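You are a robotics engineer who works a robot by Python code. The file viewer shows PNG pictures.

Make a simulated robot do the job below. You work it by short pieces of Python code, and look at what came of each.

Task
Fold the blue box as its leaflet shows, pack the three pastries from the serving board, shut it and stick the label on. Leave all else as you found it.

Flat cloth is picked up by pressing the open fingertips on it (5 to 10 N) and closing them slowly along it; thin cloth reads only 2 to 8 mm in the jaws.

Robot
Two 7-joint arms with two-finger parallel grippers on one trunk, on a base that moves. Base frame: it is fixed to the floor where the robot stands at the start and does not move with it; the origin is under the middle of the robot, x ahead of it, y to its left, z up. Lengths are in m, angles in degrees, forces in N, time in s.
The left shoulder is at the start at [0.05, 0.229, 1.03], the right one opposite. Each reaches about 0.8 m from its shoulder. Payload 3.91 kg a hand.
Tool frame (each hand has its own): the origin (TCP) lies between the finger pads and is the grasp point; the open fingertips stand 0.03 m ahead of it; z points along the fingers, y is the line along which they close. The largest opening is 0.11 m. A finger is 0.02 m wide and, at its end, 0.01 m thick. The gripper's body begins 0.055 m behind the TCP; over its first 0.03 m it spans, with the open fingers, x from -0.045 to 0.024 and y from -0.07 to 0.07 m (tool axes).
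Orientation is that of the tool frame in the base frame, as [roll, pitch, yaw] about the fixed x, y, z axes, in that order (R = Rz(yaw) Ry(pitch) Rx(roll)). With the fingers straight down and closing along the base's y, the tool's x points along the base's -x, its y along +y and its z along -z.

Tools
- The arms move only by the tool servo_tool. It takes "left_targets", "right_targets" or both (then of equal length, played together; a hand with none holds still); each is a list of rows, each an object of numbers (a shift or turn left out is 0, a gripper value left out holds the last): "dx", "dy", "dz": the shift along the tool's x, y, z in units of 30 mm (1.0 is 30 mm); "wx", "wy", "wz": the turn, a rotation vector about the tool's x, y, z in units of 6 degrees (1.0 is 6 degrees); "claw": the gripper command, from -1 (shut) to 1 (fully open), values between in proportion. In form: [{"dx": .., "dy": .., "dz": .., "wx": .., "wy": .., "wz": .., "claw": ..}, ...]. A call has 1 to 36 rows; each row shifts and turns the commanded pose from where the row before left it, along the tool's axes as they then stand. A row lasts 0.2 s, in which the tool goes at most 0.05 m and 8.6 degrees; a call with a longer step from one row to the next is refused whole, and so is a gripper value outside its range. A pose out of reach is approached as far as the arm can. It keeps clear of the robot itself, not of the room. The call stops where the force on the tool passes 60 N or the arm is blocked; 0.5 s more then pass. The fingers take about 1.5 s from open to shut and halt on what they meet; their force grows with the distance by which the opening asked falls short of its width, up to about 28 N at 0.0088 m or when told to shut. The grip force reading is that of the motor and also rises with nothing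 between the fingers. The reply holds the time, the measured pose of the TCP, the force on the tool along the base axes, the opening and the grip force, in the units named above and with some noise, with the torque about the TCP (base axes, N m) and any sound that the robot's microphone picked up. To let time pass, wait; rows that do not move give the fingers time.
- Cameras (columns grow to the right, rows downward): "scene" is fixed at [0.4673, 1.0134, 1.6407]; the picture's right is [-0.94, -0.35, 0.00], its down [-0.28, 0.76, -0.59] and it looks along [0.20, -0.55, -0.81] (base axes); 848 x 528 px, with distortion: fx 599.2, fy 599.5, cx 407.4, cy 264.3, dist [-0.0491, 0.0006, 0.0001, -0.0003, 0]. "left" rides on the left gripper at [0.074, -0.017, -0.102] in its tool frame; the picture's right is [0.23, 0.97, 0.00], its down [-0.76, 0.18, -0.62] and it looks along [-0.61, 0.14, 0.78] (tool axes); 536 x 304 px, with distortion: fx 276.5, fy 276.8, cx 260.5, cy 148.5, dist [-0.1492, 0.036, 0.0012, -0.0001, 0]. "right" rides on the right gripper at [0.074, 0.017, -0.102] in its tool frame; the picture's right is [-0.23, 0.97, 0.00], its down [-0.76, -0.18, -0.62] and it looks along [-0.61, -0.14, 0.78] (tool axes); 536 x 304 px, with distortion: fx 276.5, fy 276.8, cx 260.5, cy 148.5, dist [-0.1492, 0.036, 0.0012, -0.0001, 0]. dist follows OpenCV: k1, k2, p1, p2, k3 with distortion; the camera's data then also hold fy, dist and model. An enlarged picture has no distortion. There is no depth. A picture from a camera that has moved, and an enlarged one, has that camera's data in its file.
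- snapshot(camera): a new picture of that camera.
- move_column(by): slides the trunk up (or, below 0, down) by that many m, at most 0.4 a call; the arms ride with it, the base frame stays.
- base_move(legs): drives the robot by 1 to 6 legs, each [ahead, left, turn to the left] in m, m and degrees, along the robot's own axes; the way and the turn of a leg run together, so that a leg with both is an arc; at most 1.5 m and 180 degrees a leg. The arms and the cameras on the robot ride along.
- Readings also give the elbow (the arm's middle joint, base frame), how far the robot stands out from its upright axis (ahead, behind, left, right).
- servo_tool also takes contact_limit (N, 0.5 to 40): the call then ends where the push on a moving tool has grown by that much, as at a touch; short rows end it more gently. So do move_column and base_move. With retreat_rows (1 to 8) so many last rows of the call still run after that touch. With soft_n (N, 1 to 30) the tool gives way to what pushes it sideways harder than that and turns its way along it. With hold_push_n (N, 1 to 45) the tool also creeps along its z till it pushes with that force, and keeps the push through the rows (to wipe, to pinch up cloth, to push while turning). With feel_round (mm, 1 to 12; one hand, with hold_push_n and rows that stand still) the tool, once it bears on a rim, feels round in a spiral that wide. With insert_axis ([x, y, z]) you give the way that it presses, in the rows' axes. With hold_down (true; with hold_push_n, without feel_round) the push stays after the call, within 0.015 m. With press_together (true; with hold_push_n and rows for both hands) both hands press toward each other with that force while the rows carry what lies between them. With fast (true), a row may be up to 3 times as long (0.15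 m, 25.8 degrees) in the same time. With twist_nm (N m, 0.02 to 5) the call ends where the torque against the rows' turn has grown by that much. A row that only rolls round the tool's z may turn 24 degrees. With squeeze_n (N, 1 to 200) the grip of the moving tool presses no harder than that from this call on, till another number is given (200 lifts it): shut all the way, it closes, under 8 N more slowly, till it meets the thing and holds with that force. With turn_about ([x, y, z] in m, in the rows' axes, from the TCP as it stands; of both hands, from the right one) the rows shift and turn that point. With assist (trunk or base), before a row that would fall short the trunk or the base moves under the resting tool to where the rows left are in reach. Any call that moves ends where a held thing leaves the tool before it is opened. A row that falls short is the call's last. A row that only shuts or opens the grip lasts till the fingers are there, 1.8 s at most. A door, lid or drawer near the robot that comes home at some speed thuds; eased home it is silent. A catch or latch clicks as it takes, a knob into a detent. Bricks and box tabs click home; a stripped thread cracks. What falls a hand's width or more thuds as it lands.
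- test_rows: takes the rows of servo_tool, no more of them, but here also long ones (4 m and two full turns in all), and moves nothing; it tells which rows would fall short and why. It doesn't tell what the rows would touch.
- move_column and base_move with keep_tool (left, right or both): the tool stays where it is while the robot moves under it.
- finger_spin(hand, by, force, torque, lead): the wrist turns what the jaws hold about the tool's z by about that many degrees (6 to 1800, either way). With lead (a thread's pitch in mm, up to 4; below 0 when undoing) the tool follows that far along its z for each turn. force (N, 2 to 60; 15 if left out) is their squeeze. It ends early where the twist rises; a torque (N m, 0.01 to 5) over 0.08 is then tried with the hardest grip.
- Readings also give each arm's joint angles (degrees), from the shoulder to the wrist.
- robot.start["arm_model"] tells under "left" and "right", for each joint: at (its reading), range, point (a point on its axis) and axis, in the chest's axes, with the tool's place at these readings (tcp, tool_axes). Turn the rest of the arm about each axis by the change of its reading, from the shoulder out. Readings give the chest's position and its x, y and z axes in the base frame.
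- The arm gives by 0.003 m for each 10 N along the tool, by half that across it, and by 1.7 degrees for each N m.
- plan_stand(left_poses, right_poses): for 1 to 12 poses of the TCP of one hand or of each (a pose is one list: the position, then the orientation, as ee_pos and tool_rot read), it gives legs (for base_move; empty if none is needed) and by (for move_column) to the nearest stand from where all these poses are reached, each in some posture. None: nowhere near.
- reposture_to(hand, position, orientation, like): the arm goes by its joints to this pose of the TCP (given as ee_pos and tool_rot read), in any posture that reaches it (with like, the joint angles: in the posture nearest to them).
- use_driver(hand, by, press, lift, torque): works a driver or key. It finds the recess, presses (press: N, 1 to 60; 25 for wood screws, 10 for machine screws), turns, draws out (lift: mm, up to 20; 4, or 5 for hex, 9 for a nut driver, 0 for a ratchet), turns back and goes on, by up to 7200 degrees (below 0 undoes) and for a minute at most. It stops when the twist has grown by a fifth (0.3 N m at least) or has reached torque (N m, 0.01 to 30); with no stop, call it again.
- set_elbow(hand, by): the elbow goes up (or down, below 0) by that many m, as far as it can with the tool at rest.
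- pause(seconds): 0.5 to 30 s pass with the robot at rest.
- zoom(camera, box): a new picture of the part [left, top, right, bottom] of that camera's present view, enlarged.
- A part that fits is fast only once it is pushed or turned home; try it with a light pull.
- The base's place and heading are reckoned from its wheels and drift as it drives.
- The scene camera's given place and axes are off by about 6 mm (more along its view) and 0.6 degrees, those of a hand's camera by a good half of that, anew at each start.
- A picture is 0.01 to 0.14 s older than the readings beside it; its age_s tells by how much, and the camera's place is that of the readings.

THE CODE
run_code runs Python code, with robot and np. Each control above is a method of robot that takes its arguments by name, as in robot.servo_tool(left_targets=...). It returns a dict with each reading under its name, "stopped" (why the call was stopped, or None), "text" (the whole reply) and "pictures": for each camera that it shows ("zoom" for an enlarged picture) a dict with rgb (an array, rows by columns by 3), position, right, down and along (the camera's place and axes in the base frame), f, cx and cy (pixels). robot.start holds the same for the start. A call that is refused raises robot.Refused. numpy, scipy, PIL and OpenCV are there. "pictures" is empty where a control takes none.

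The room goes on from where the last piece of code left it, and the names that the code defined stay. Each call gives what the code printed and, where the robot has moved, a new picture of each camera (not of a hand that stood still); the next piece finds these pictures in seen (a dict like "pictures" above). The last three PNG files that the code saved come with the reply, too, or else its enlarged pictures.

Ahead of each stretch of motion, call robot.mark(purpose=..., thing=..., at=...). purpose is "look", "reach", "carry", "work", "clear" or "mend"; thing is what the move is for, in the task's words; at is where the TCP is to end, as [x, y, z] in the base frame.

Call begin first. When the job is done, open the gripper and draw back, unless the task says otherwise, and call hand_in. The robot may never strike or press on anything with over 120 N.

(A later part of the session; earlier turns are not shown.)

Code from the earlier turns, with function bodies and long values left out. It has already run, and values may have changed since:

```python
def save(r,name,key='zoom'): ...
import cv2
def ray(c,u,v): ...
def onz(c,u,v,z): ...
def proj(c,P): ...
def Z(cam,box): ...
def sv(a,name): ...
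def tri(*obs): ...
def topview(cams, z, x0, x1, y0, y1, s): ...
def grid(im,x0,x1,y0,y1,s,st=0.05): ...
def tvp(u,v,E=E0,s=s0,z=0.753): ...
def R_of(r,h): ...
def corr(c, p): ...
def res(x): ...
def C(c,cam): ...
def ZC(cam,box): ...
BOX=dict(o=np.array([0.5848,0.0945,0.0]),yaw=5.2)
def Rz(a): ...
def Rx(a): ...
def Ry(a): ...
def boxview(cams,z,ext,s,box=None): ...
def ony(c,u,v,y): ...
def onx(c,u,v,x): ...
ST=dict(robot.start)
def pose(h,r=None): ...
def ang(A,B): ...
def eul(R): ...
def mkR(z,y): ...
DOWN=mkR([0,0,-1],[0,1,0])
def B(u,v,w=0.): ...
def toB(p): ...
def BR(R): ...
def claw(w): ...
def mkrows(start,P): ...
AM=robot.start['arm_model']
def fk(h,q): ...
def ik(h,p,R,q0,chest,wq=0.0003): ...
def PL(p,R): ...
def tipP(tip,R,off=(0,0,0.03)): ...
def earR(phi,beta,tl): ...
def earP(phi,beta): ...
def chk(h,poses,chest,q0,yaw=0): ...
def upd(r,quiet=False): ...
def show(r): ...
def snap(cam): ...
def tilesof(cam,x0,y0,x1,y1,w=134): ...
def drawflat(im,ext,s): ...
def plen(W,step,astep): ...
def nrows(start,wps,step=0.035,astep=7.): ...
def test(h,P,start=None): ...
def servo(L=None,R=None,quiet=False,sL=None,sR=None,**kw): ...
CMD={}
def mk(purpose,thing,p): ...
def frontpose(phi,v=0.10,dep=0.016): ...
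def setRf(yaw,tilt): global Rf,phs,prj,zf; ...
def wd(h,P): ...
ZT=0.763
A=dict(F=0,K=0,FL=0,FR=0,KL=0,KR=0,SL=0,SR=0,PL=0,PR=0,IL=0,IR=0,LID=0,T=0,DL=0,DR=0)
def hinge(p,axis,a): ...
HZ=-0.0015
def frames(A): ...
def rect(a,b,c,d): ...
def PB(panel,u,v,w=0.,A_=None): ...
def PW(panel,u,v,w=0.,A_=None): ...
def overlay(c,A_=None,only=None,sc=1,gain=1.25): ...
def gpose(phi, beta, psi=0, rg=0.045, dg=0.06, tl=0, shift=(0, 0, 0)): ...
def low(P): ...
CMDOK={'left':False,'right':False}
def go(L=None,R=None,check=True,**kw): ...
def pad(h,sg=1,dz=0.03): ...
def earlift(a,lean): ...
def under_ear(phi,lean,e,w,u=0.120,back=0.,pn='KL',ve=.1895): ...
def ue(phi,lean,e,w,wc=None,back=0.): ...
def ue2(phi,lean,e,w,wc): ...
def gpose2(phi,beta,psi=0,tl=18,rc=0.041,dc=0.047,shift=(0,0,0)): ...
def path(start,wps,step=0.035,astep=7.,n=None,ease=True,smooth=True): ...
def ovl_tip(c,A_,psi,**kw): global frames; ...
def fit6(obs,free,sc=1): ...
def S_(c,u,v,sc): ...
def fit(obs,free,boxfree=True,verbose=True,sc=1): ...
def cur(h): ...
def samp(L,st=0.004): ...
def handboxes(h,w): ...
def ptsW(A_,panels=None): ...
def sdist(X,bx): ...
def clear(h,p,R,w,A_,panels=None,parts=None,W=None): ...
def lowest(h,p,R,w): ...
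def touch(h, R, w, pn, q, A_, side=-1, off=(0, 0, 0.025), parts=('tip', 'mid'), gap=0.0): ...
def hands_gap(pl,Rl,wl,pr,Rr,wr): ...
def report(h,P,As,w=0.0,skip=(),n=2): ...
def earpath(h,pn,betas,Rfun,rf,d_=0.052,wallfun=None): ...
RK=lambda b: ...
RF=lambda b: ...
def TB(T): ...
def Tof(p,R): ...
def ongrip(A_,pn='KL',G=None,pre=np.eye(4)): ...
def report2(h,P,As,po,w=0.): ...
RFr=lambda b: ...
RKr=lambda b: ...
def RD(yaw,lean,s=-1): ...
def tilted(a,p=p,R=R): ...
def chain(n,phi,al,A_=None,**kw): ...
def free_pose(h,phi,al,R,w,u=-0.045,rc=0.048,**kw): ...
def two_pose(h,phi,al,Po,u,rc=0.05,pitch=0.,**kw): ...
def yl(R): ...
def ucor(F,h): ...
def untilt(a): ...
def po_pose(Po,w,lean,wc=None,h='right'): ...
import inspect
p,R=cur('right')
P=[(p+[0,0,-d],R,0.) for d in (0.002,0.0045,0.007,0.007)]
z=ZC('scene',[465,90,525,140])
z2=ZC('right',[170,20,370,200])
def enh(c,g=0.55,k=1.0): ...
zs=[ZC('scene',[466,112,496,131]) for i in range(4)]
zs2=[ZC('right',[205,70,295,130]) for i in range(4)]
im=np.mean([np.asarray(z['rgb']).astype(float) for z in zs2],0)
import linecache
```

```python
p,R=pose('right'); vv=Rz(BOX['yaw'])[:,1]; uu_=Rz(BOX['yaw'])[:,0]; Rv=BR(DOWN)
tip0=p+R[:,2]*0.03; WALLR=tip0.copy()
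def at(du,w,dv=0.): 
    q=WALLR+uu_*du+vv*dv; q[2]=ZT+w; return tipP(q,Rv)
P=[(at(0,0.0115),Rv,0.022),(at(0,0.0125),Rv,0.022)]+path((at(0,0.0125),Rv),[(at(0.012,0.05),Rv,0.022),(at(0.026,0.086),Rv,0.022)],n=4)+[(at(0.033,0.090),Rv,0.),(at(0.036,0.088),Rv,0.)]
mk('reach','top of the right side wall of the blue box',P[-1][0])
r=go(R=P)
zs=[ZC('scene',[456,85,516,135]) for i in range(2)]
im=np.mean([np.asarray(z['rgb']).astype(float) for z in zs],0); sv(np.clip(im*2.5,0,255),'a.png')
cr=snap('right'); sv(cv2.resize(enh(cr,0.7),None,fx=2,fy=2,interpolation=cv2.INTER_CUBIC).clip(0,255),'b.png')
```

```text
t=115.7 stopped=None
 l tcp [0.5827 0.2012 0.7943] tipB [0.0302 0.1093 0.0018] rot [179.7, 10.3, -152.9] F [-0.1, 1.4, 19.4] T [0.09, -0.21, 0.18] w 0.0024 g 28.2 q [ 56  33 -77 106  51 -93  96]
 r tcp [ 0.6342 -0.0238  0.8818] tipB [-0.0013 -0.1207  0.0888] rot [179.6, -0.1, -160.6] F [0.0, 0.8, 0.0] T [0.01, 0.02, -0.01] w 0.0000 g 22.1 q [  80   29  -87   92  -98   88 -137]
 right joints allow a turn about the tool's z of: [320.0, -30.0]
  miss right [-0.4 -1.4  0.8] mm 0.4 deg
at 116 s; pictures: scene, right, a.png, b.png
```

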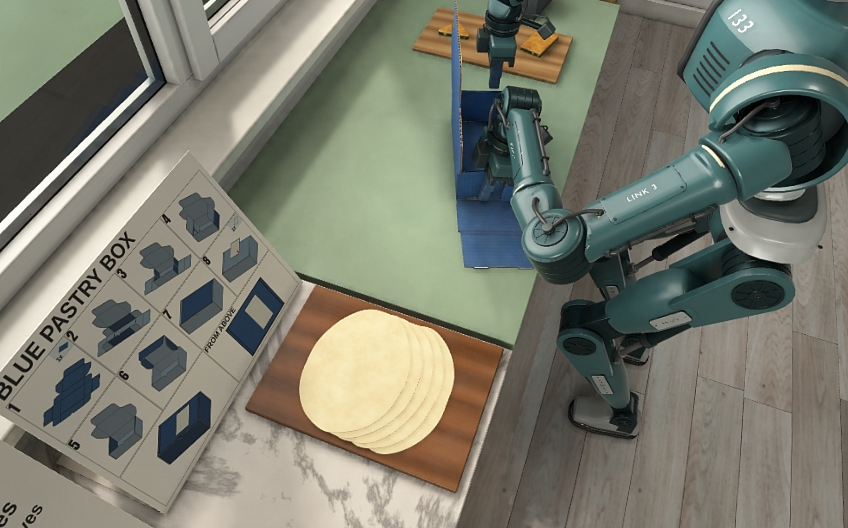

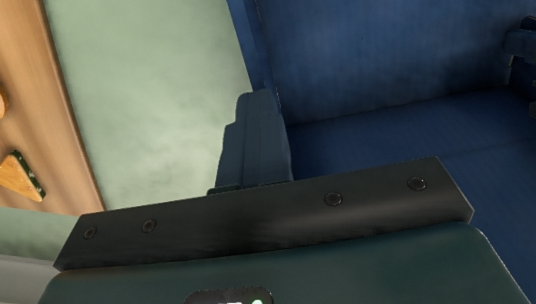

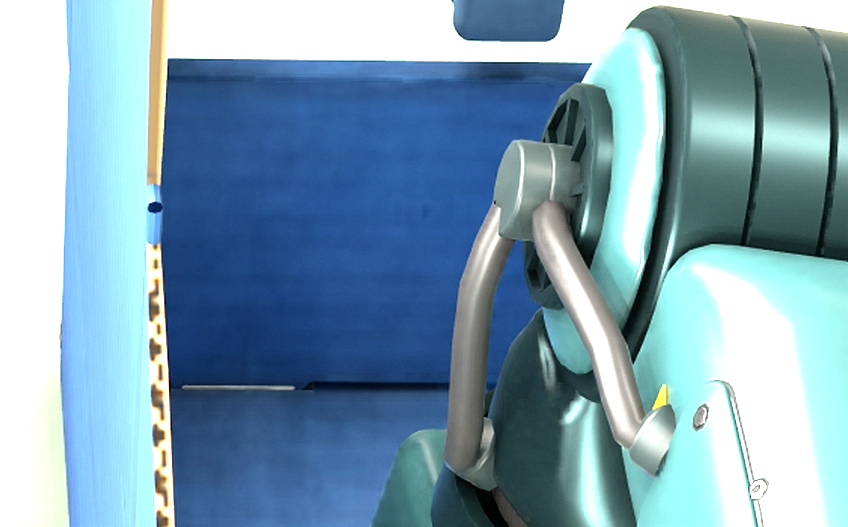

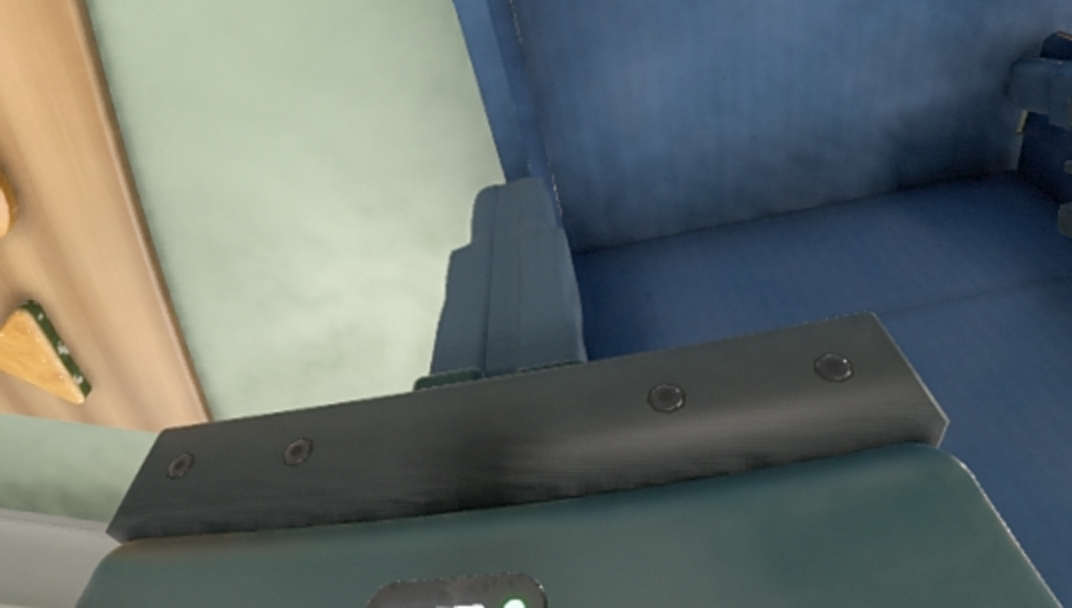

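```python
P=[(at(0.036,w),Rv,0.) for w in (0.083,0.079,0.076,0.073,0.070,0.067)]
mk('work','top of the right side wall of the blue box',at(0.036,0.076))
r=go(R=P,contact_limit=20)
print(r['text'][-400:])
zs=[ZC('scene',[456,85,516,135]) for i in range(2)]
im=np.mean([np.asarray(z['rgb']).astype(float) for z in zs],0); sv(np.clip(im*2.5,0,255),'a.png')
```

```text
t=117.1 stopped=None
 l tcp [0.5827 0.2012 0.7943] tipB [0.0302 0.1093 0.0018] rot [179.7, 10.3, -152.9] F [2.6, 0.1, 18.9] T [0.08, -0.13, 0.19] w 0.0024 g 27.7 q [ 56  33 -77 106  51 -93  96]
 r tcp [ 0.6348 -0.0206  0.8709] tipB [ 0.0005 -0.1178  0.0779] rot [179.5, 0.1, -160.4] F [-3.1, 0.4, 17.8] T [-0.02, 0.19, 0.01] w 0.0000 g 22.2 q [  79   29  -88   91 -100   87 -137]
 right joints allow a turn about the tool's z of: [320.0, -30.0] | heard: click, click
  miss right [ 0.2  1.8 10.9] mm 0.6 deg
91.3, -99.5, 87.0, -136.9]
right_elbow: [0.4822, -0.2804, 1.0762]
right joints allow a turn about the tool's z of: [320.0, -30.0]
trunk travel left (down, up): [-0.351, 0.152]
robot x, y, heading: [0.1586, 0.0813, -0.0]
stands out: [0.526, 0.295, 0.443, 0.421]
chest position: [0.1526, 0.0799, 1.1318]
chest axes: [[1.0, -0.0009, 0.003], [0.0009, 1.0, 0.0001], [-0.003, 0.0, 1.0]]
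heard: click, click
at 118 s; pictures: scene, right, a.png
```

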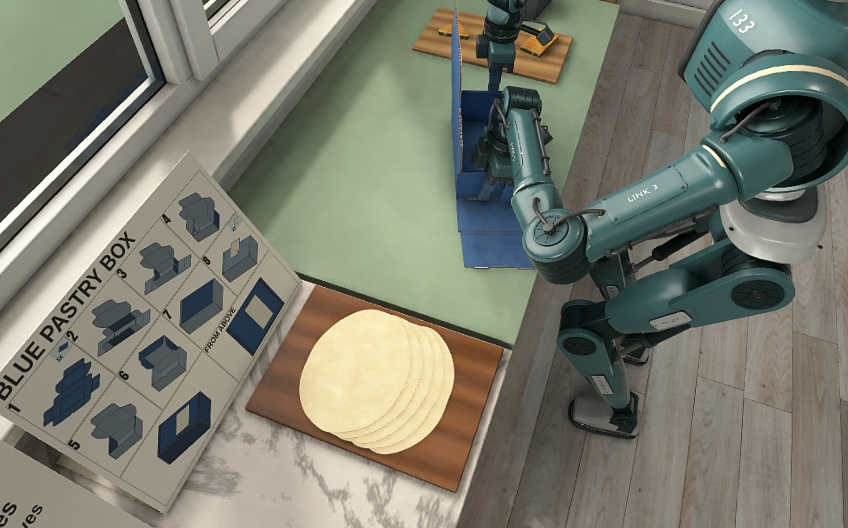

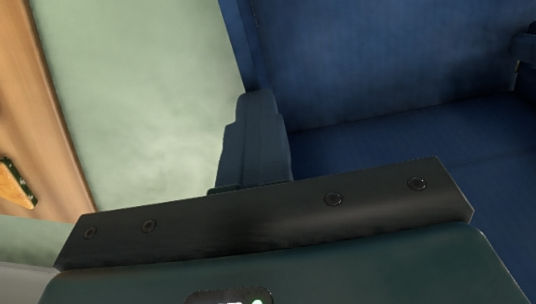

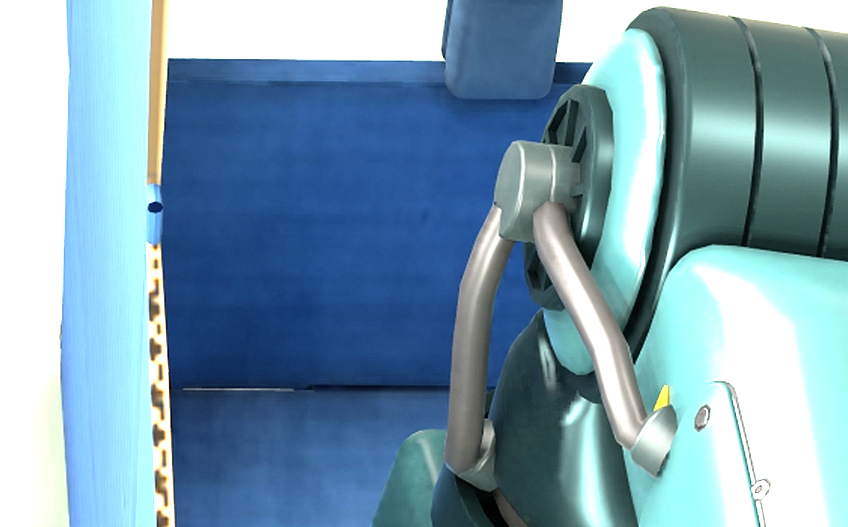

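```python
A.update(SR=90,PR=90,IR=90,FR=90,KR=90)
CMDOK['right']=True; c0=CMD['right']
P=[(at(0.035,0.077),Rv,0.),(at(0.032,0.085),Rv,0.028),(at(0.026,0.086),Rv,0.028),(at(0.02,0.076),Rv,0.028),(at(0.014,0.055),Rv,0.028),(at(0.011,0.034),Rv,0.024),(at(0.010,0.026),Rv,0.012),(at(0.010,0.026),Rv,0.)]
mk('reach','right side wall of the blue box',P[-1][0])
r=servo(R=P,sR=c0); CMDOK['right']=True
cr=snap('right'); cs=ZC('scene',[400,0,660,290]); 
sv(overlay(cr,sc=2),'b.png'); sv(overlay(cs,sc=1.5),'a.png'); cl=snap('left'); sv(overlay(cl,sc=2),'c.png')
```

```text
t=119.9 stopped=None
 l tcp [0.5827 0.2011 0.7943] tipB [0.0301 0.1093 0.0018] rot [179.6, 10.3, -153.0] F [0.9, 0.3, 19.8] T [0.08, -0.17, 0.17] w 0.0024 g 28.1 q [ 56  33 -77 106  51 -93  96]
 r tcp [ 0.6108 -0.0303  0.8209] tipB [-0.0253 -0.1192  0.0279] rot [179.8, 0.3, -160.8] F [0.8, 5.6, 1.1] T [-0.03, 0.05, 0.01] w 0.0089 g 27.1 q [  74   31  -91   96 -105   82 -134]
 right joints allow a turn about the tool's z of: [320.0, -40.0]
  miss right [0.7 0.7 1.9] mm 0.4 deg
at 120 s; pictures: scene, right, b.png, a.png, c.png
```

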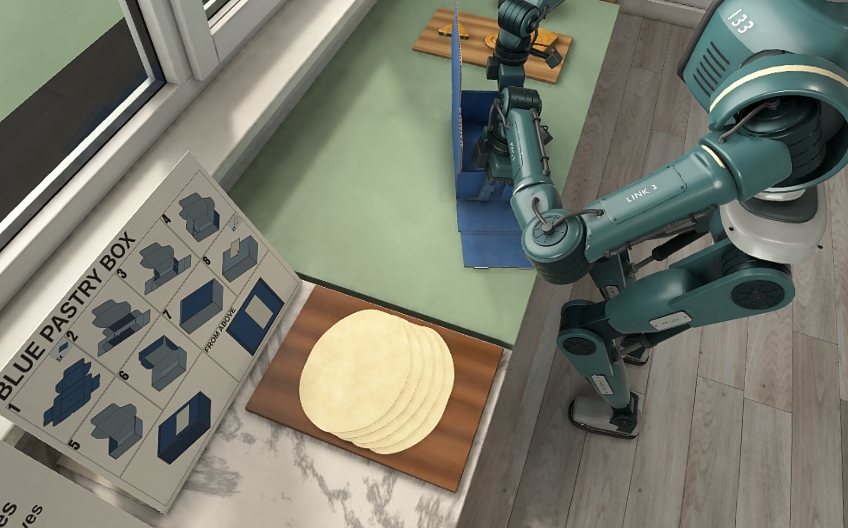

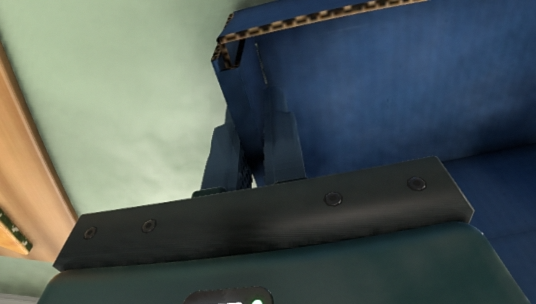

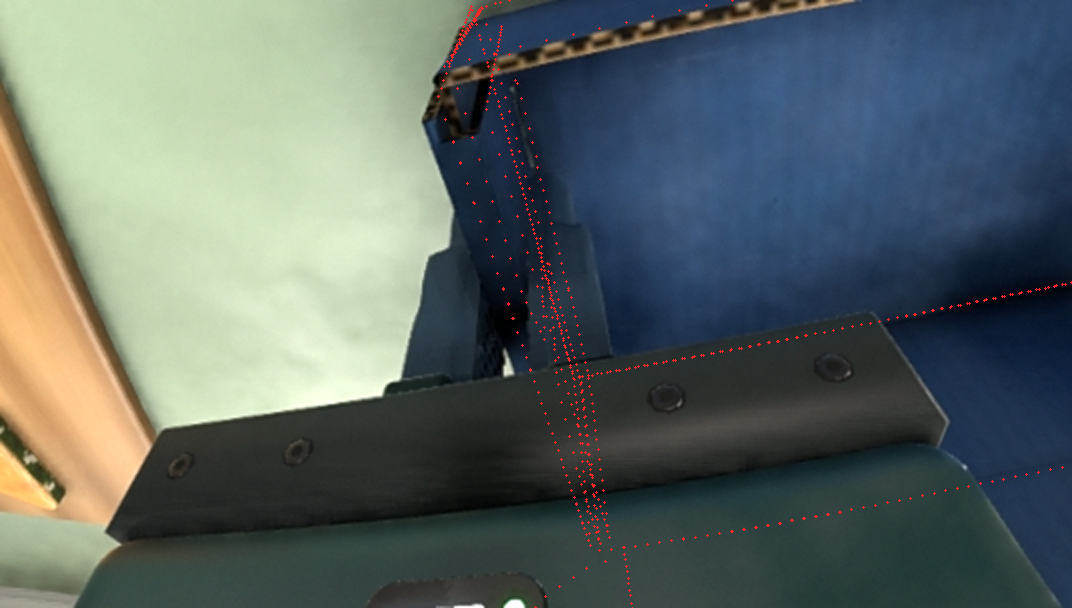

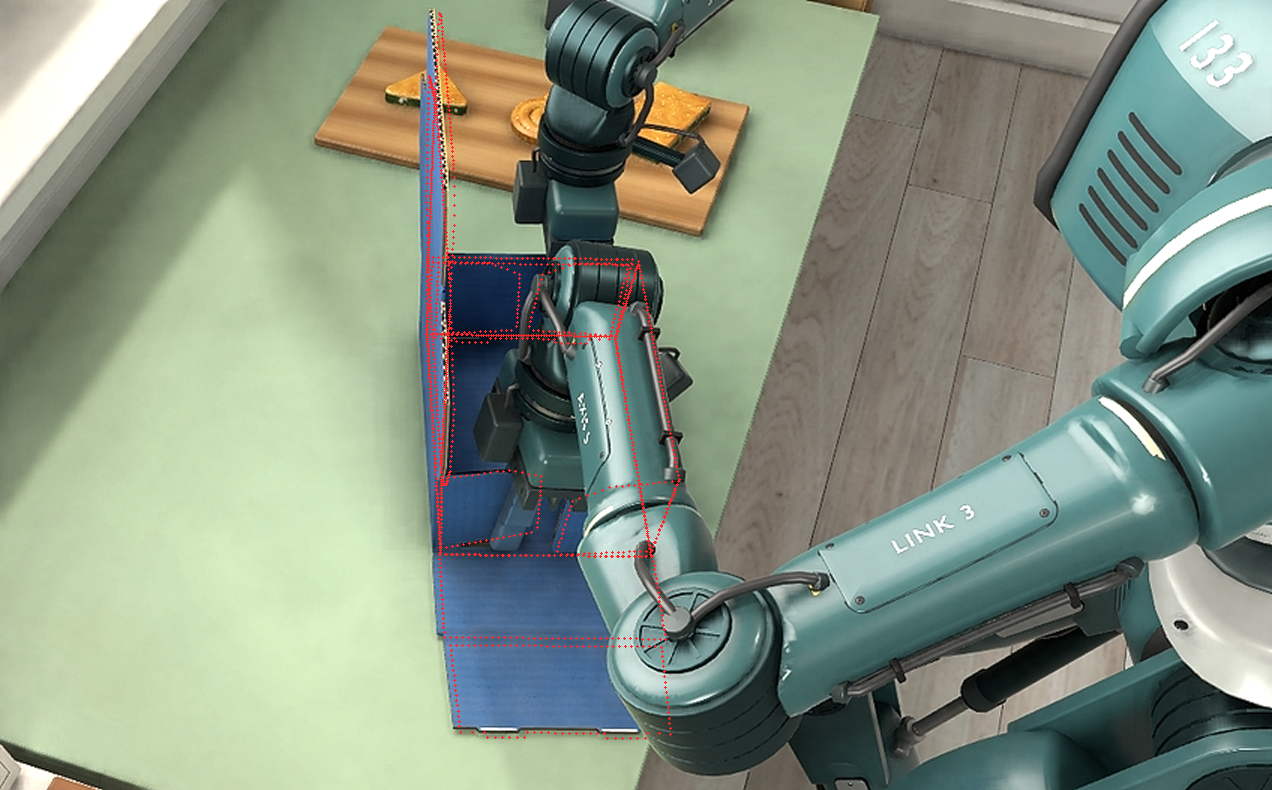

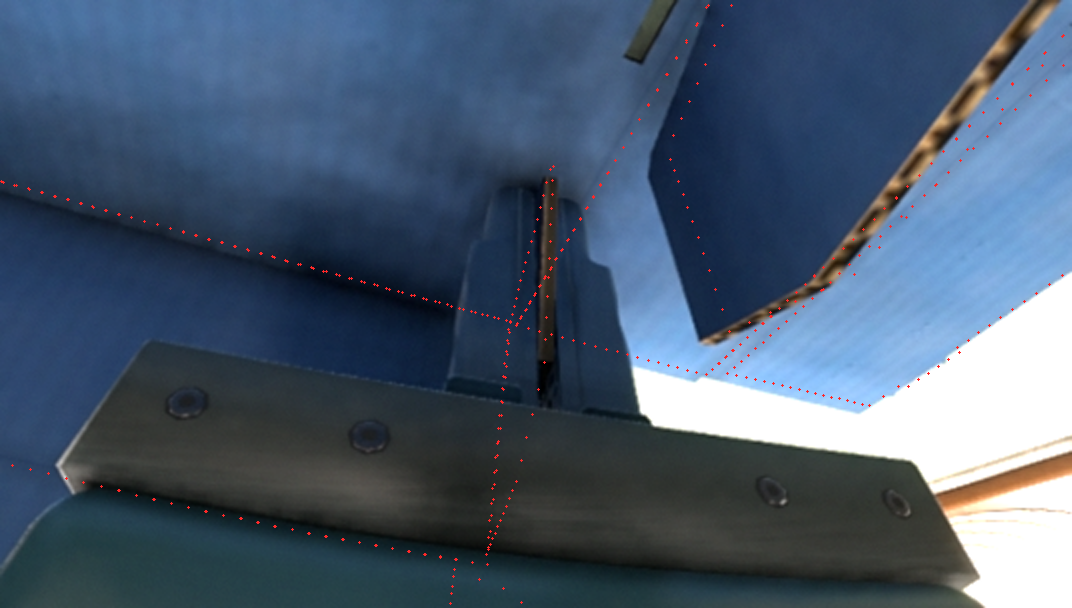

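```python
o=[S_(cl,*p,2)+(pn,q) for p,pn,q in [((858,412),'IL',(.071,.279,0)),((692,381),'SL',(.078,.1975,0)),((625,57),'base',(-.025,.112,0)),((643,62),'base',(-.025,.1165,0)),((704,345),'FL',(-.136,.19,HZ)),((826,283),'FL',(-.1485,.166,HZ))]]
o+=[S_(cs,*p,1.5)+(pn,q) for p,pn,q in [((453,727),'IL',(.071,.279,0)),((437,634),'SL',(.078,.1975,0))]]
o+=[S_(cr,*p,2)+(pn,q) for p,pn,q in [((440,79),'F',(-.154,-.118,HZ)),((427,120),'SR',(-.078,-.1975,HZ))]]
fit(o,['F','FL'])
print('right grip in box',toB(pose('right')[0]),eul(Rz(-BOX['yaw'])@pose('right')[1]))
print('left',pad('left',1),pad('left',-1))
BOX_OLD={'o':BOX['o'].copy(),'yaw':BOX['yaw']}
# plan in the new box pose
NEW={'o':np.array([0.605,0.06,0.]),'yaw':0.}
BOX.update(o=NEW['o'].copy(),yaw=NEW['yaw'])
A1=dict(A,KL=87,K=85)
Asave=dict(A); A.update(A1)
YW=20
FL_=[free_pose('left',ph,al,RD(yw,ln,1),w,u=-0.015,rc=rc) for ph,al,yw,ln,w,rc in((14,5,25,55,0,.045),(22,8,25,54,0,.045),(30,11,25,53,0,.045),(38,15,24,52,0.004,.045),(46,19,23,51,0.014,.046),(54,23,22,50,0.026,.047),(61,27,21,49,0.038,.048),(68,31,20,48,0.05,.048),(74,35,19,47,0.06,.048),(80,39,18,46,0.07,.048),(85,43,17,45,0.078,.048),(88,47,16,44,0.084,.048))]
for e,a in FL_: print((a['SL'],a['PL']*2),end=' '); report('left',[e],[a],n=3)
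print(wd('left',[e for e,a in FL_]))
q=chk('left',[e[:2] for e,a in FL_[::2]],np.array(ST['chest position']),np.array(ST['left_joint angles']))
print(AM['left']['range'])
BOX.update(o=BOX_OLD['o'].copy(),yaw=BOX_OLD['yaw']); A.update(Asave)
```

```text
box [0.6002 0.0897 0.    ] 19.27 {'F': 84.1, 'FL': 83.2} res mm [-0.4  0.3  0.5  0.7  0.4 -1.1  0.5 -0.5 -0.   0.1 -0.1  0.6 -0.2  0.1  0.2 -1.1 -1.2 -0.   0.9  0.5]
right grip in box [-0.0296 -0.1168  0.0579] [179.8      0.3    179.9293]
left [0.0254 0.113  0.0018] [0.0257 0.1107 0.0018]
(14, 5.0) [-0.015  0.253  0.004] IL/mid- 0 PL/tip- 41 SL/tip- 47 FL/tip- 117 | low -1 | hands 290
(22, 8.0) [-0.015  0.247  0.031] IL/mid- -0 PL/tip- 39 SL/tip- 46 FL/tip- 111 | low 26 | hands 275
(30, 11.0) [-0.015  0.236  0.055] IL/mid- 0 PL/tip- 39 SL/tip- 46 FL/tip- 100 | low 50 | hands 259
(38, 15.0) [-0.015  0.223  0.074] IL/tip- 0 PL/tip+ 39 SL/tip+ 46 FL/tip- 87 | low 68 | hands 242
(46, 19.0) [-0.017  0.211  0.087] IL/tip- 0 PL/tip+ 39 SL/tip+ 45 FL/tip- 78 | low 77 | hands 226
(54, 23.0) [-0.018  0.198  0.096] IL/tip- 0 PL/tip+ 37 SL/tip+ 43 FL/tip- 70 | low 82 | hands 209
(61, 27.0) [-0.019  0.184  0.102] IL/tip- 0 PL/tip+ 34 SL/tip+ 39 FL/tip- 62 | low 83 | hands 191
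(68, 31.0) [-0.021  0.169  0.103] IL/tip- 0 PL/tip+ 30 SL/tip+ 34 FL/tip- 54 | low 80 | hands 172
(74, 35.0) [-0.022  0.153  0.102] IL/tip- 0 PL/tip+ 27 SL/tip+ 28 FL/tip+ 45 | low 75 | hands 154
(80, 39.0) [-0.022  0.14   0.098] IL/tip- 0 PL/tip+ 25 SL/tip+ 25 FL/tip+ 35 | low 69 | hands 137
(85, 43.0) [-0.023  0.128  0.092] IL/tip- 0 SL/tip+ 24 PL/tip+ 25 FL/tip+ 27 | low 61 | hands 122
(88, 47.0) [-0.023  0.12   0.087] IL/tip- 0 FL/tip+ 22 SL/tip+ 22 PL/tip+ 28 | low 54 | hands 112
[0.424 0.405 0.388 0.376 0.367 0.36  0.355 0.351 0.35  0.351 0.353 0.356]
  err 0.0mm 0.0deg q [ -2  42  -5 100  91 -63  23] elbow [0.22 0.52 0.9 ] wrist [0.51 0.48 0.89]
  err 0.0mm 0.0deg q [  0  46  -5 109  87 -65  36] elbow [0.23 0.53 0.91] wrist [0.52 0.46 0.95]
  err 0.0mm 0.0deg q [  6  46  -8 114  84 -68  45] elbow [0.25 0.53 0.92] wrist [0.52 0.43 0.99]
  err 0.0mm 0.0deg q [ 12  45 -13 117  81 -72  51] elbow [0.27 0.52 0.92] wrist [0.53 0.4  1.01]
  err 0.0mm 0.0deg q [ 16  42 -18 118  76 -74  55] elbow [0.29 0.51 0.91] wrist [0.53 0.37 1.01]
  err 0.0mm 0.0deg q [ 19  38 -23 117  72 -76  57] elbow [0.3  0.49 0.9 ] wrist [0.54 0.34 1.01]
[[-66.0, 170.0], [-23.0, 147.0], [-147.0, 147.0], [2.0, 144.0], [-164.0, 164.0], [-115.0, 115.0], [-172.0, 172.0]]
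at 120 s; pictures: none, as the robot has not moved
```

```python
def T4(p,R): 
    T=np.eye(4); T[:3,:3]=R; T[:3,3]=p; return T
def boxT(o,yaw,tilt=0.,lift=0.):
    piv=np.array([0,-0.122,-0.003]); Q=Rx(tilt)
    return T4(np.array([o[0],o[1],ZT+lift]),Rz(yaw))@T4(piv-Q@piv,Q)
T_old=boxT(BOX['o'],BOX['yaw']); GR=np.linalg.inv(T_old)@T4(*pose('right'))
def rgrip(T): G=T@GR; return (G[:3,3],G[:3,:3])
def inbox(e,T):
    G=boxT(BOX['o'],BOX['yaw'])@np.linalg.inv(T)@T4(e[0],e[1]); return (G[:3,3],G[:3,:3])+tuple(e[2:])
pl,Rl=pose('left'); vv=Rz(BOX['yaw'])[:,1]; uu_=Rz(BOX['yaw'])[:,0]
def NB(u,v,w): return NEW['o']+np.array([u,v,ZT+w])
def RN(yaw,lean): return Rz(yaw)@Rx(-lean)@DOWN
Ra=Rl; Rb_=RN(26,14); Rc=RN(25,42); Rd=RN(25,55)
PL=[(pl+[0,0,-0.001],Rl,0.03),(pl+vv*0.004+[0,0,0.002],Rl,0.03)]
PL+=path(PL[-1][:2],[(pl+vv*0.007-uu_*0.006+[0,0,0.05],Ra,0.03),(pl+vv*0.012-uu_*0.02+[0,0,0.098],Ra,0.03),(tipP(NB(-0.055,0.225,0.115),Rb_),Rb_,0.0),(tipP(NB(-0.04,0.31,0.085),Rc),Rc,0.),(tipP(NB(-0.02,0.31,0.025),Rd),Rd,0.)],step=0.035)
n=len(PL); print(n)
ss=np.clip((np.arange(n)-5)/(n-7),0,1); sm=ss*ss*(3-2*ss); ts=np.clip((np.arange(n)-5)/(n-6),0,1)
Ts=[boxT(BOX['o']+(NEW['o']-BOX['o'])*s,BOX['yaw']*(1-s),7.5*t**2*(3-2*t),0.003*min(1,t*4)) for s,t in zip(sm,ts)]
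PR=[rgrip(T) for T in Ts]
report('left',[inbox(e,T) for e,T in zip(PL,Ts)],[dict(A,KL=k,K=85) for k in [101,90]+[86]*(n-2)],n=3)
print([round(lowest('left',*e)[0],3) for e in PL])
test('left',PL,pose('left')); test('right',PR,pose('right')); print(wd('left',PL))
```

```text
15
[0.026 0.112 0.001] base/tip- -1 SL/tip+ -0 KL/fb- 8 FL/fb+ 9 | low 2 | hands 102
[0.026 0.116 0.004] base/tip- 2 SL/tip+ 2 KL/mid+ 9 FL/fb+ 10 | low 5 | hands 106
[0.024 0.117 0.023] KL/mid+ 6 FL/mid+ 14 base/tip- 21 SL/tip+ 21 | low 24 | hands 107
[0.019 0.119 0.056] KL/tip+ 9 FL/tip+ 16 LID/motor 38 DL/motor 39 | low 58 | hands 110
[0.01  0.122 0.089] KL/tip- 23 FL/tip+ 26 LID/motor 49 DL/motor 49 | low 91 | hands 114
[0.004 0.134 0.106] KL/tip- 38 FL/tip- 38 DL/motor 52 LID/motor 53 | low 107 | hands 133
[0.006 0.166 0.109] DL/motor 48 FL/tip- 53 KL/tip- 54 LID/rail 61 | low 110 | hands 174
[0.006 0.202 0.107] DL/rail 55 FL/tip- 77 LID/rail 80 KL/tip- 81 | low 107 | hands 219
[0.002 0.234 0.099] DL/rail 68 IL/tip+ 97 FL/tip- 103 PL/tip+ 103 | low 99 | hands 263
[-0.004  0.268  0.085] IL/tip+ 82 PL/tip- 105 DL/rail 108 SL/tip- 108 | low 83 | hands 308
[-0.014  0.296  0.066] IL/tip+ 64 PL/tip- 108 SL/tip- 114 DL/rail 151 | low 62 | hands 345
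[-0.025  0.313  0.044] IL/tip+ 50 PL/tip- 110 SL/tip- 117 FL/tip- 176 | low 40 | hands 365
[-0.03   0.315  0.017] IL/tip+ 33 PL/tip- 104 SL/tip- 110 FL/tip- 180 | low 12 | hands 373
[-0.024  0.312 -0.019] IL/tip- 20 PL/tip- 98 SL/tip- 105 FL/tip- 179 | low -25 | hands 381
[-0.02   0.31  -0.035] IL/tip- 27 PL/tip- 98 SL/tip- 105 FL/tip- 178 | low -46 | hands 384
[np.float64(0.002), np.float64(0.005), np.float64(0.024), np.float64(0.058), np.float64(0.091), np.float64(0.107), np.float64(0.113), np.float64(0.116), np.float64(0.114), np.float64(0.108), np.float64(0.098), np.float64(0.086), np.float64(0.065), np.float64(0.034), np.float64(0.02)]
left 15 every row is in reach
right 15 every row is in reach
[0.399 0.395 0.387 0.371 0.356 0.338 0.325 0.323 0.324 0.333 0.35  0.369 0.391 0.421 0.435]
at 120 s; pictures: scene
```

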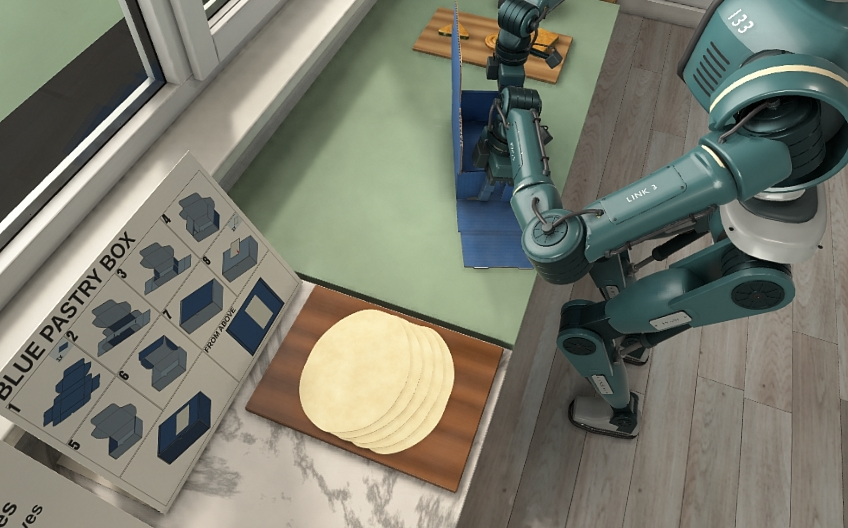

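```python
mk('reach','left side wall of the blue box',PL[-1][0])
r=servo(L=PL,R=PR,sL=(pl-[0,0,0.009],Rl),sR=cur('right')); CMDOK['left']=False; CMDOK['right']=True
T_now=T4(*pose('right'))@np.linalg.inv(GR); print(T_now[:3,3],eul(T_now[:3,:3]))
def ovT(c,T,A_=None,only=None,sc=1):
    G=boxT(BOX['o'],BOX['yaw'])@np.linalg.inv(T); c=dict(c); c['position']=G[:3,:3]@np.asarray(c['position'])+G[:3,3]
    for k in('right','down','along'): c[k]=G[:3,:3]@np.asarray(c[k])
    return overlay(c,A_,only,sc),c
cs=ZC('scene',[400,20,620,260]); cl=snap('left')
im,cs2=ovT(cs,T_now,dict(A,KL=86),sc=1.5); sv(im,'a.png'); im,cl2=ovT(cl,T_now,dict(A,KL=86),sc=2); sv(im,'b.png')
```

```text
t=124.0 stopped=None
 l tcp [0.5775 0.3935 0.8043] tipB [0.0807 0.2699 0.0238] rot [-125.6, -1.3, -155.4] F [-0.4, 0.1, -0.1] T [-0.04, 0.02, -0.02] w 0.0002 g 19.6 q [ 26  76 -56  95 138 -41   1]
 r tcp [ 0.5767 -0.0656  0.8256] tipB [-0.0722 -0.135   0.0329] rot [172.3, -0.1, -180.0] F [0.7, -0.3, -1.7] T [-0.1, 0.05, 0.01] w 0.0089 g 28.1 q [  70   44  -87  108 -104   77 -116]
 left joints allow a turn about the tool's z of: [180.0, -180.0] | right joints allow a turn about the tool's z of: [310.0, -50.0]
  miss left [ 2.9  1.2 -0.9] mm 1.5 deg
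  miss right [ 1.3 -0.8  1.5] mm 0.4 deg
[0.6058 0.0578 0.7832] [7.5007 0.3882 0.1093]
at 124 s; pictures: scene, right, left, a.png, b.png
```

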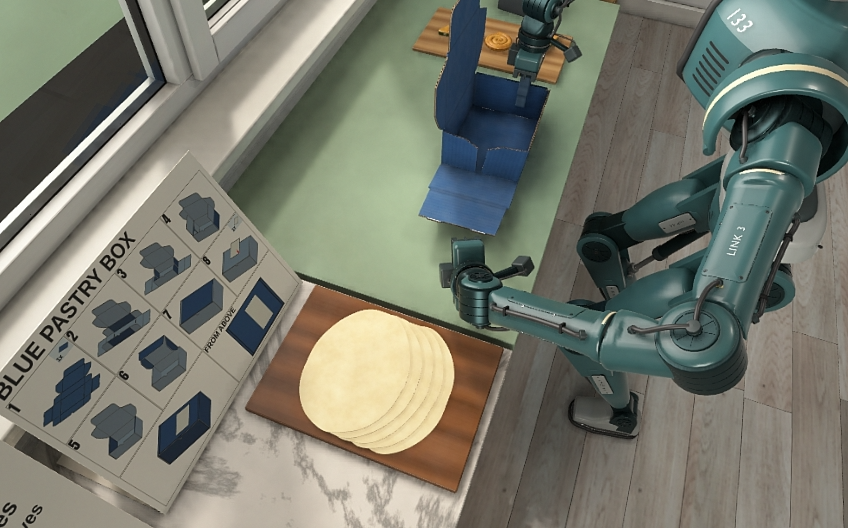

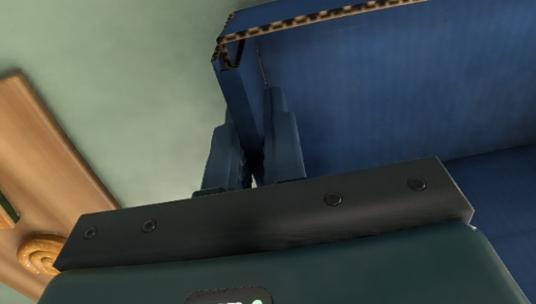

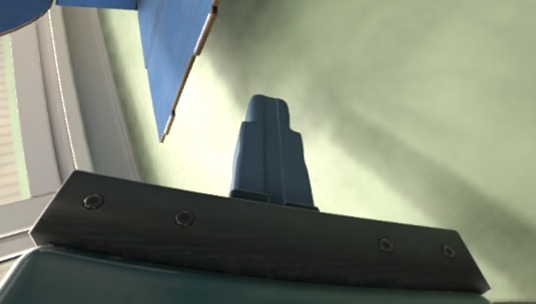

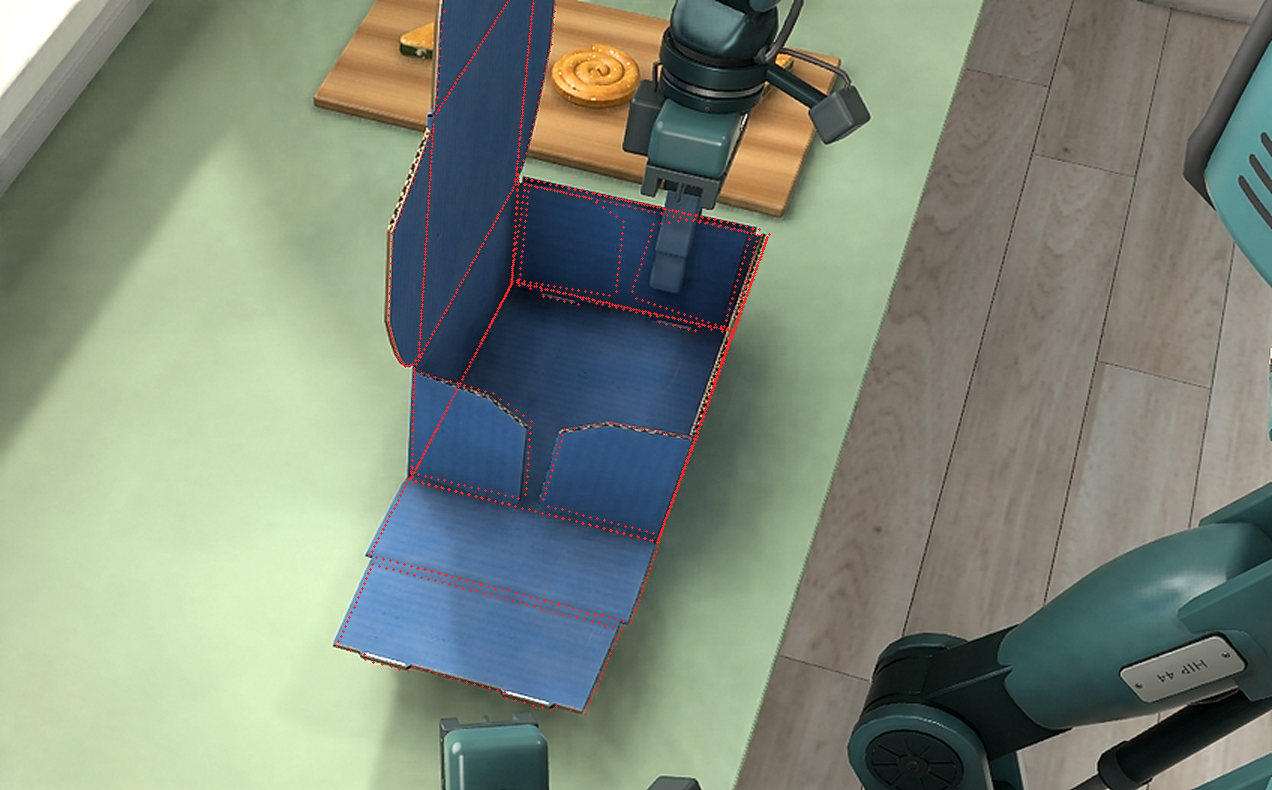

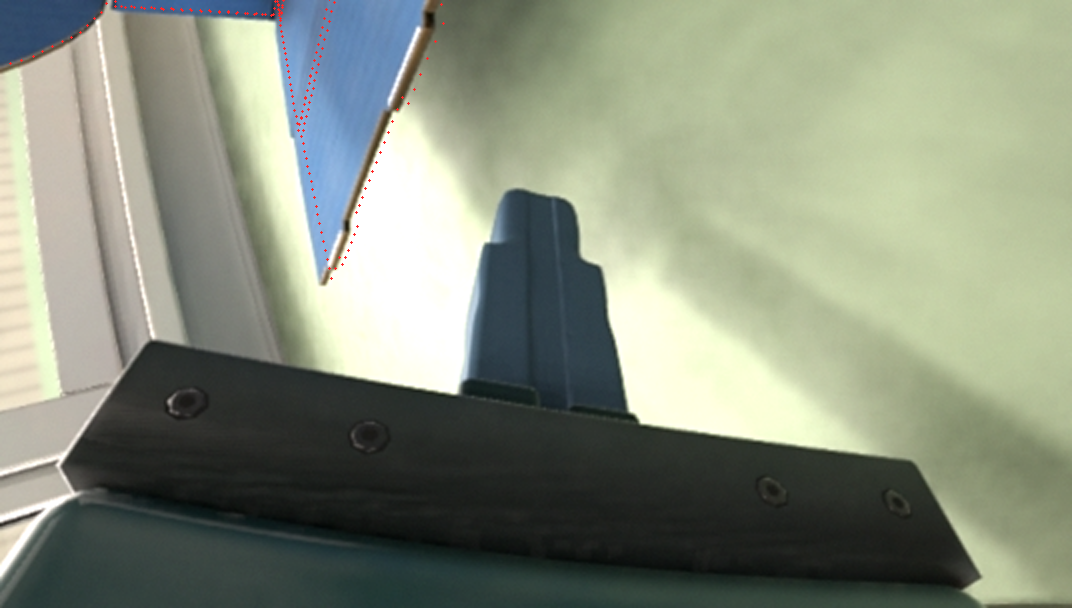

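```python
BOX.update(o=np.array([0.6055,0.0598,0.]),yaw=0.1); A.update(KL=84,K=85)
FL_=[free_pose('left',ph,al,RD(yw,ln,1),w,u=-0.015,rc=rc) for ph,al,yw,ln,w,rc in((17,6,25,55,0,.045),(23,8,25,54,0,.045),(30,11,25,53,0,.045),(38,15,24,52,0.004,.045),(46,19,23,51,0.014,.046),(54,23,22,50,0.026,.047),(61,27,21,49,0.038,.048),(68,31,20,48,0.05,.048),(74,35,19,47,0.06,.048),(80,39,18,46,0.07,.048),(85,43,17,45,0.078,.048),(88,47,16,44,0.084,.048))]
CO=[(90,53,(-.031,.140,.057),-.014,.049),(90,61,(-.028,.135,.056),-.013,.05),(90,70,(-.025,.130,.053),-.012,.05),(90,80,(-.021,.126,.050),-.011,.051),(90,91,(-.017,.1235,.046),-.010,.052),
    (90,102,(-.013,.1225,.042),-.009,.053),(90,113,(-.010,.1225,.037),-.008,.055),(90,124,(-.008,.1225,.031),-.007,.058),(90,135,(-.007,.1225,.024),-.006,.062),(90,144,(-.006,.1225,.018),-.006,.066),(90,152,(-.006,.1225,.013),-.006,.069)]
TW=[two_pose('left',ph,al,Po,u,rc=rc,FL=90,KL=90) for ph,al,Po,u,rc in CO]
for e,a in FL_[-1:]+TW: print((a['SL'],a['PL']*2),'yaw/lean',yl(e[1]),'w %.3f'%e[2],end=' '); report('left',[e],[a],n=3)
und=path(cur('left'),[(tipP(B(-0.017,0.28,0.013),RD(25,55,1)),RD(25,55,1),0.),(FL_[0][0][0]-[0,0,0.003],FL_[0][0][1],0.)],n=4)
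PL=und+[FL_[0][0]]+[e for e,a in FL_[1:]]+[e for e,a in TW[:5]]
test('left',PL+[e for e,a in TW[5:]],cur('left'))
print([round(lowest('left',*e)[0],3) for e in PL[:6]])
PR=[rgrip(boxT(NEW['o'],0,t,l)) for t,l in((7.5,.003),(7.5,.003),(7.2,.003),(6,.003),(4,.002),(2,.001),(.5,0),(0,-.001),(0,-.003),(0,-.004))]
report('left',[inbox(e,boxT(NEW['o'],0,t,l)) for e,(t,l) in zip(PL,((7.5,.003),(7.5,.003),(7.2,.003),(6,.003),(4,.002),(2,.001)))],[A]*6)
```

```text
(88, 47.0) yaw/lean (16, -44) w 0.084 [-0.023  0.12   0.087] IL/tip- 0 FL/tip+ 22 SL/tip+ 22 PL/tip+ 28 | low 54 | hands 155
(90, 53.0) yaw/lean (16, -42) w 0.084 [-0.022  0.11   0.085] IL/tip- -0 SL/tip+ 16 FL/tip+ 18 PL/tip+ 23 | low 53 | hands 144
(90, 61.0) yaw/lean (14, -40) w 0.081 [-0.02   0.105  0.082] IL/tip- 0 SL/tip+ 11 FL/tip+ 14 PL/tip+ 20 | low 53 | hands 138
(90, 70.0) yaw/lean (12, -38) w 0.077 [-0.018  0.1    0.077] IL/tip- 0 SL/tip+ 6 FL/tip+ 9 PL/tip+ 18 | low 50 | hands 135
(90, 80.0) yaw/lean (9, -34) w 0.074 [-0.016  0.096  0.071] IL/tip- 0 SL/tip+ 2 FL/tip+ 5 PL/tip+ 16 | low 47 | hands 133
(90, 91.0) yaw/lean (7, -30) w 0.070 [-0.013  0.093  0.063] IL/tip- -0 SL/tip+ 0 FL/tip+ 4 PL/mid+ 15 | low 44 | hands 133
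(90, 102.0) yaw/lean (4, -25) w 0.066 [-0.011  0.093  0.056] SL/tip+ -0 IL/tip- 0 FL/tip+ 3 KL/tip+ 11 | low 41 | hands 135
(90, 113.0) yaw/lean (2, -20) w 0.063 [-0.009  0.093  0.048] IL/tip- 0 SL/tip+ 1 FL/tip+ 3 KL/tip+ 8 | low 37 | hands 137
(90, 124.0) yaw/lean (1, -16) w 0.059 [-0.007  0.094  0.039] IL/tip- 0 SL/tip+ 0 FL/tip+ 3 KL/tip+ 6 | low 31 | hands 133
(90, 135.0) yaw/lean (1, -12) w 0.054 [-0.006  0.096  0.029] IL/tip- 0 SL/tip+ 1 FL/tip+ 3 KL/tip+ 5 | low 25 | hands 127
(90, 144.0) yaw/lean (0, -8) w 0.048 [-0.006  0.098  0.021] IL/tip- 0 SL/tip+ 0 FL/tip+ 4 KL/tip+ 4 | low 20 | hands 125
(90, 152.0) yaw/lean (0, -5) w 0.042 [-0.006  0.101  0.015] IL/tip- -0 SL/tip+ 1 FL/tip+ 4 KL/tip+ 4 | low 15 | hands 124
left 27 every row is in reach
[np.float64(0.014), np.float64(0.008), np.float64(0.006), np.float64(0.006), np.float64(0.009), np.float64(0.029)]
[-0.017  0.3   -0.039] IL/mid- 26 PL/tip- 90 SL/tip- 97 | low -50 | hands 397
[-0.017  0.279 -0.043] IL/mid- 14 PL/tip- 72 SL/tip- 78 | low -54 | hands 379
[-0.016  0.259 -0.04 ] IL/mid- 1 PL/tip- 52 SL/tip- 58 | low -50 | hands 359
[-0.015  0.25  -0.031] IL/mid- -9 PL/tip- 40 SL/tip- 47 | low -39 | hands 347
[-0.015  0.251 -0.014] IL/mid+ -8 PL/tip- 36 SL/tip- 44 | low -20 | hands 341
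[-0.015  0.247  0.02 ] IL/tip+ 13 PL/tip+ 43 SL/tip- 49 | low 15 | hands 326
at 124 s; pictures: scene
```

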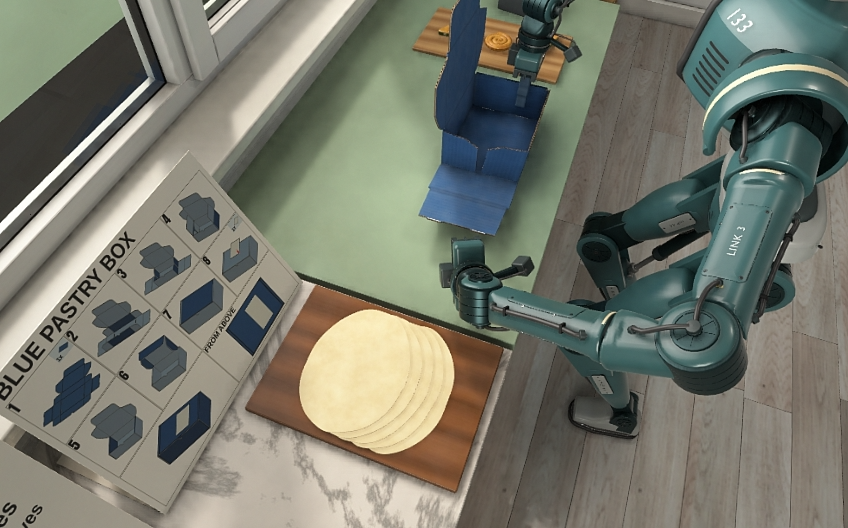

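```python
PL2=PL+[PL[-1]]
mk('work','left side wall of the blue box',PL2[-1][0])
r=go(L=PL2,R=PR)
A.update(TW[4][1])
cs=ZC('scene',[400,40,600,240]); cl=snap('left')
sv(overlay(cs,sc=1.5),'a.png'); sv(overlay(cl,sc=2),'b.png')
print('inner',pad('left',-1),'outer',pad('left',1))
```

```text
t=128.6 stopped=None
 l tcp [0.587  0.1686 0.8533] tipB [-0.0165  0.0938  0.0644] rot [-149.7, 0.2, -173.4] F [-1.3, 0.2, 1.3] T [-0.08, 0.0, -0.05] w 0.0700 g 1.1 q [ 61  45 -75 108  82 -62  64]
 r tcp [ 0.5765 -0.0564  0.8209] tipB [-0.029  -0.1162  0.0279] rot [-179.9, 0.4, 179.8] F [0.3, -1.0, 4.4] T [0.0, 0.04, -0.03] w 0.0089 g 28.2 q [  73   38  -91  106 -107   83 -111]
 left joints allow a turn about the tool's z of: [230.0, -110.0] | right joints allow a turn about the tool's z of: [300.0, -60.0]
  miss left [-3.1  0.5  1. ] mm 0.3 deg
  miss right [1.1 0.4 4. ] mm 0.3 deg
inner [-0.0131  0.0638  0.0821] outer [-0.0199  0.1238  0.0467]
at 129 s; pictures: scene, right, left, a.png, b.png
```

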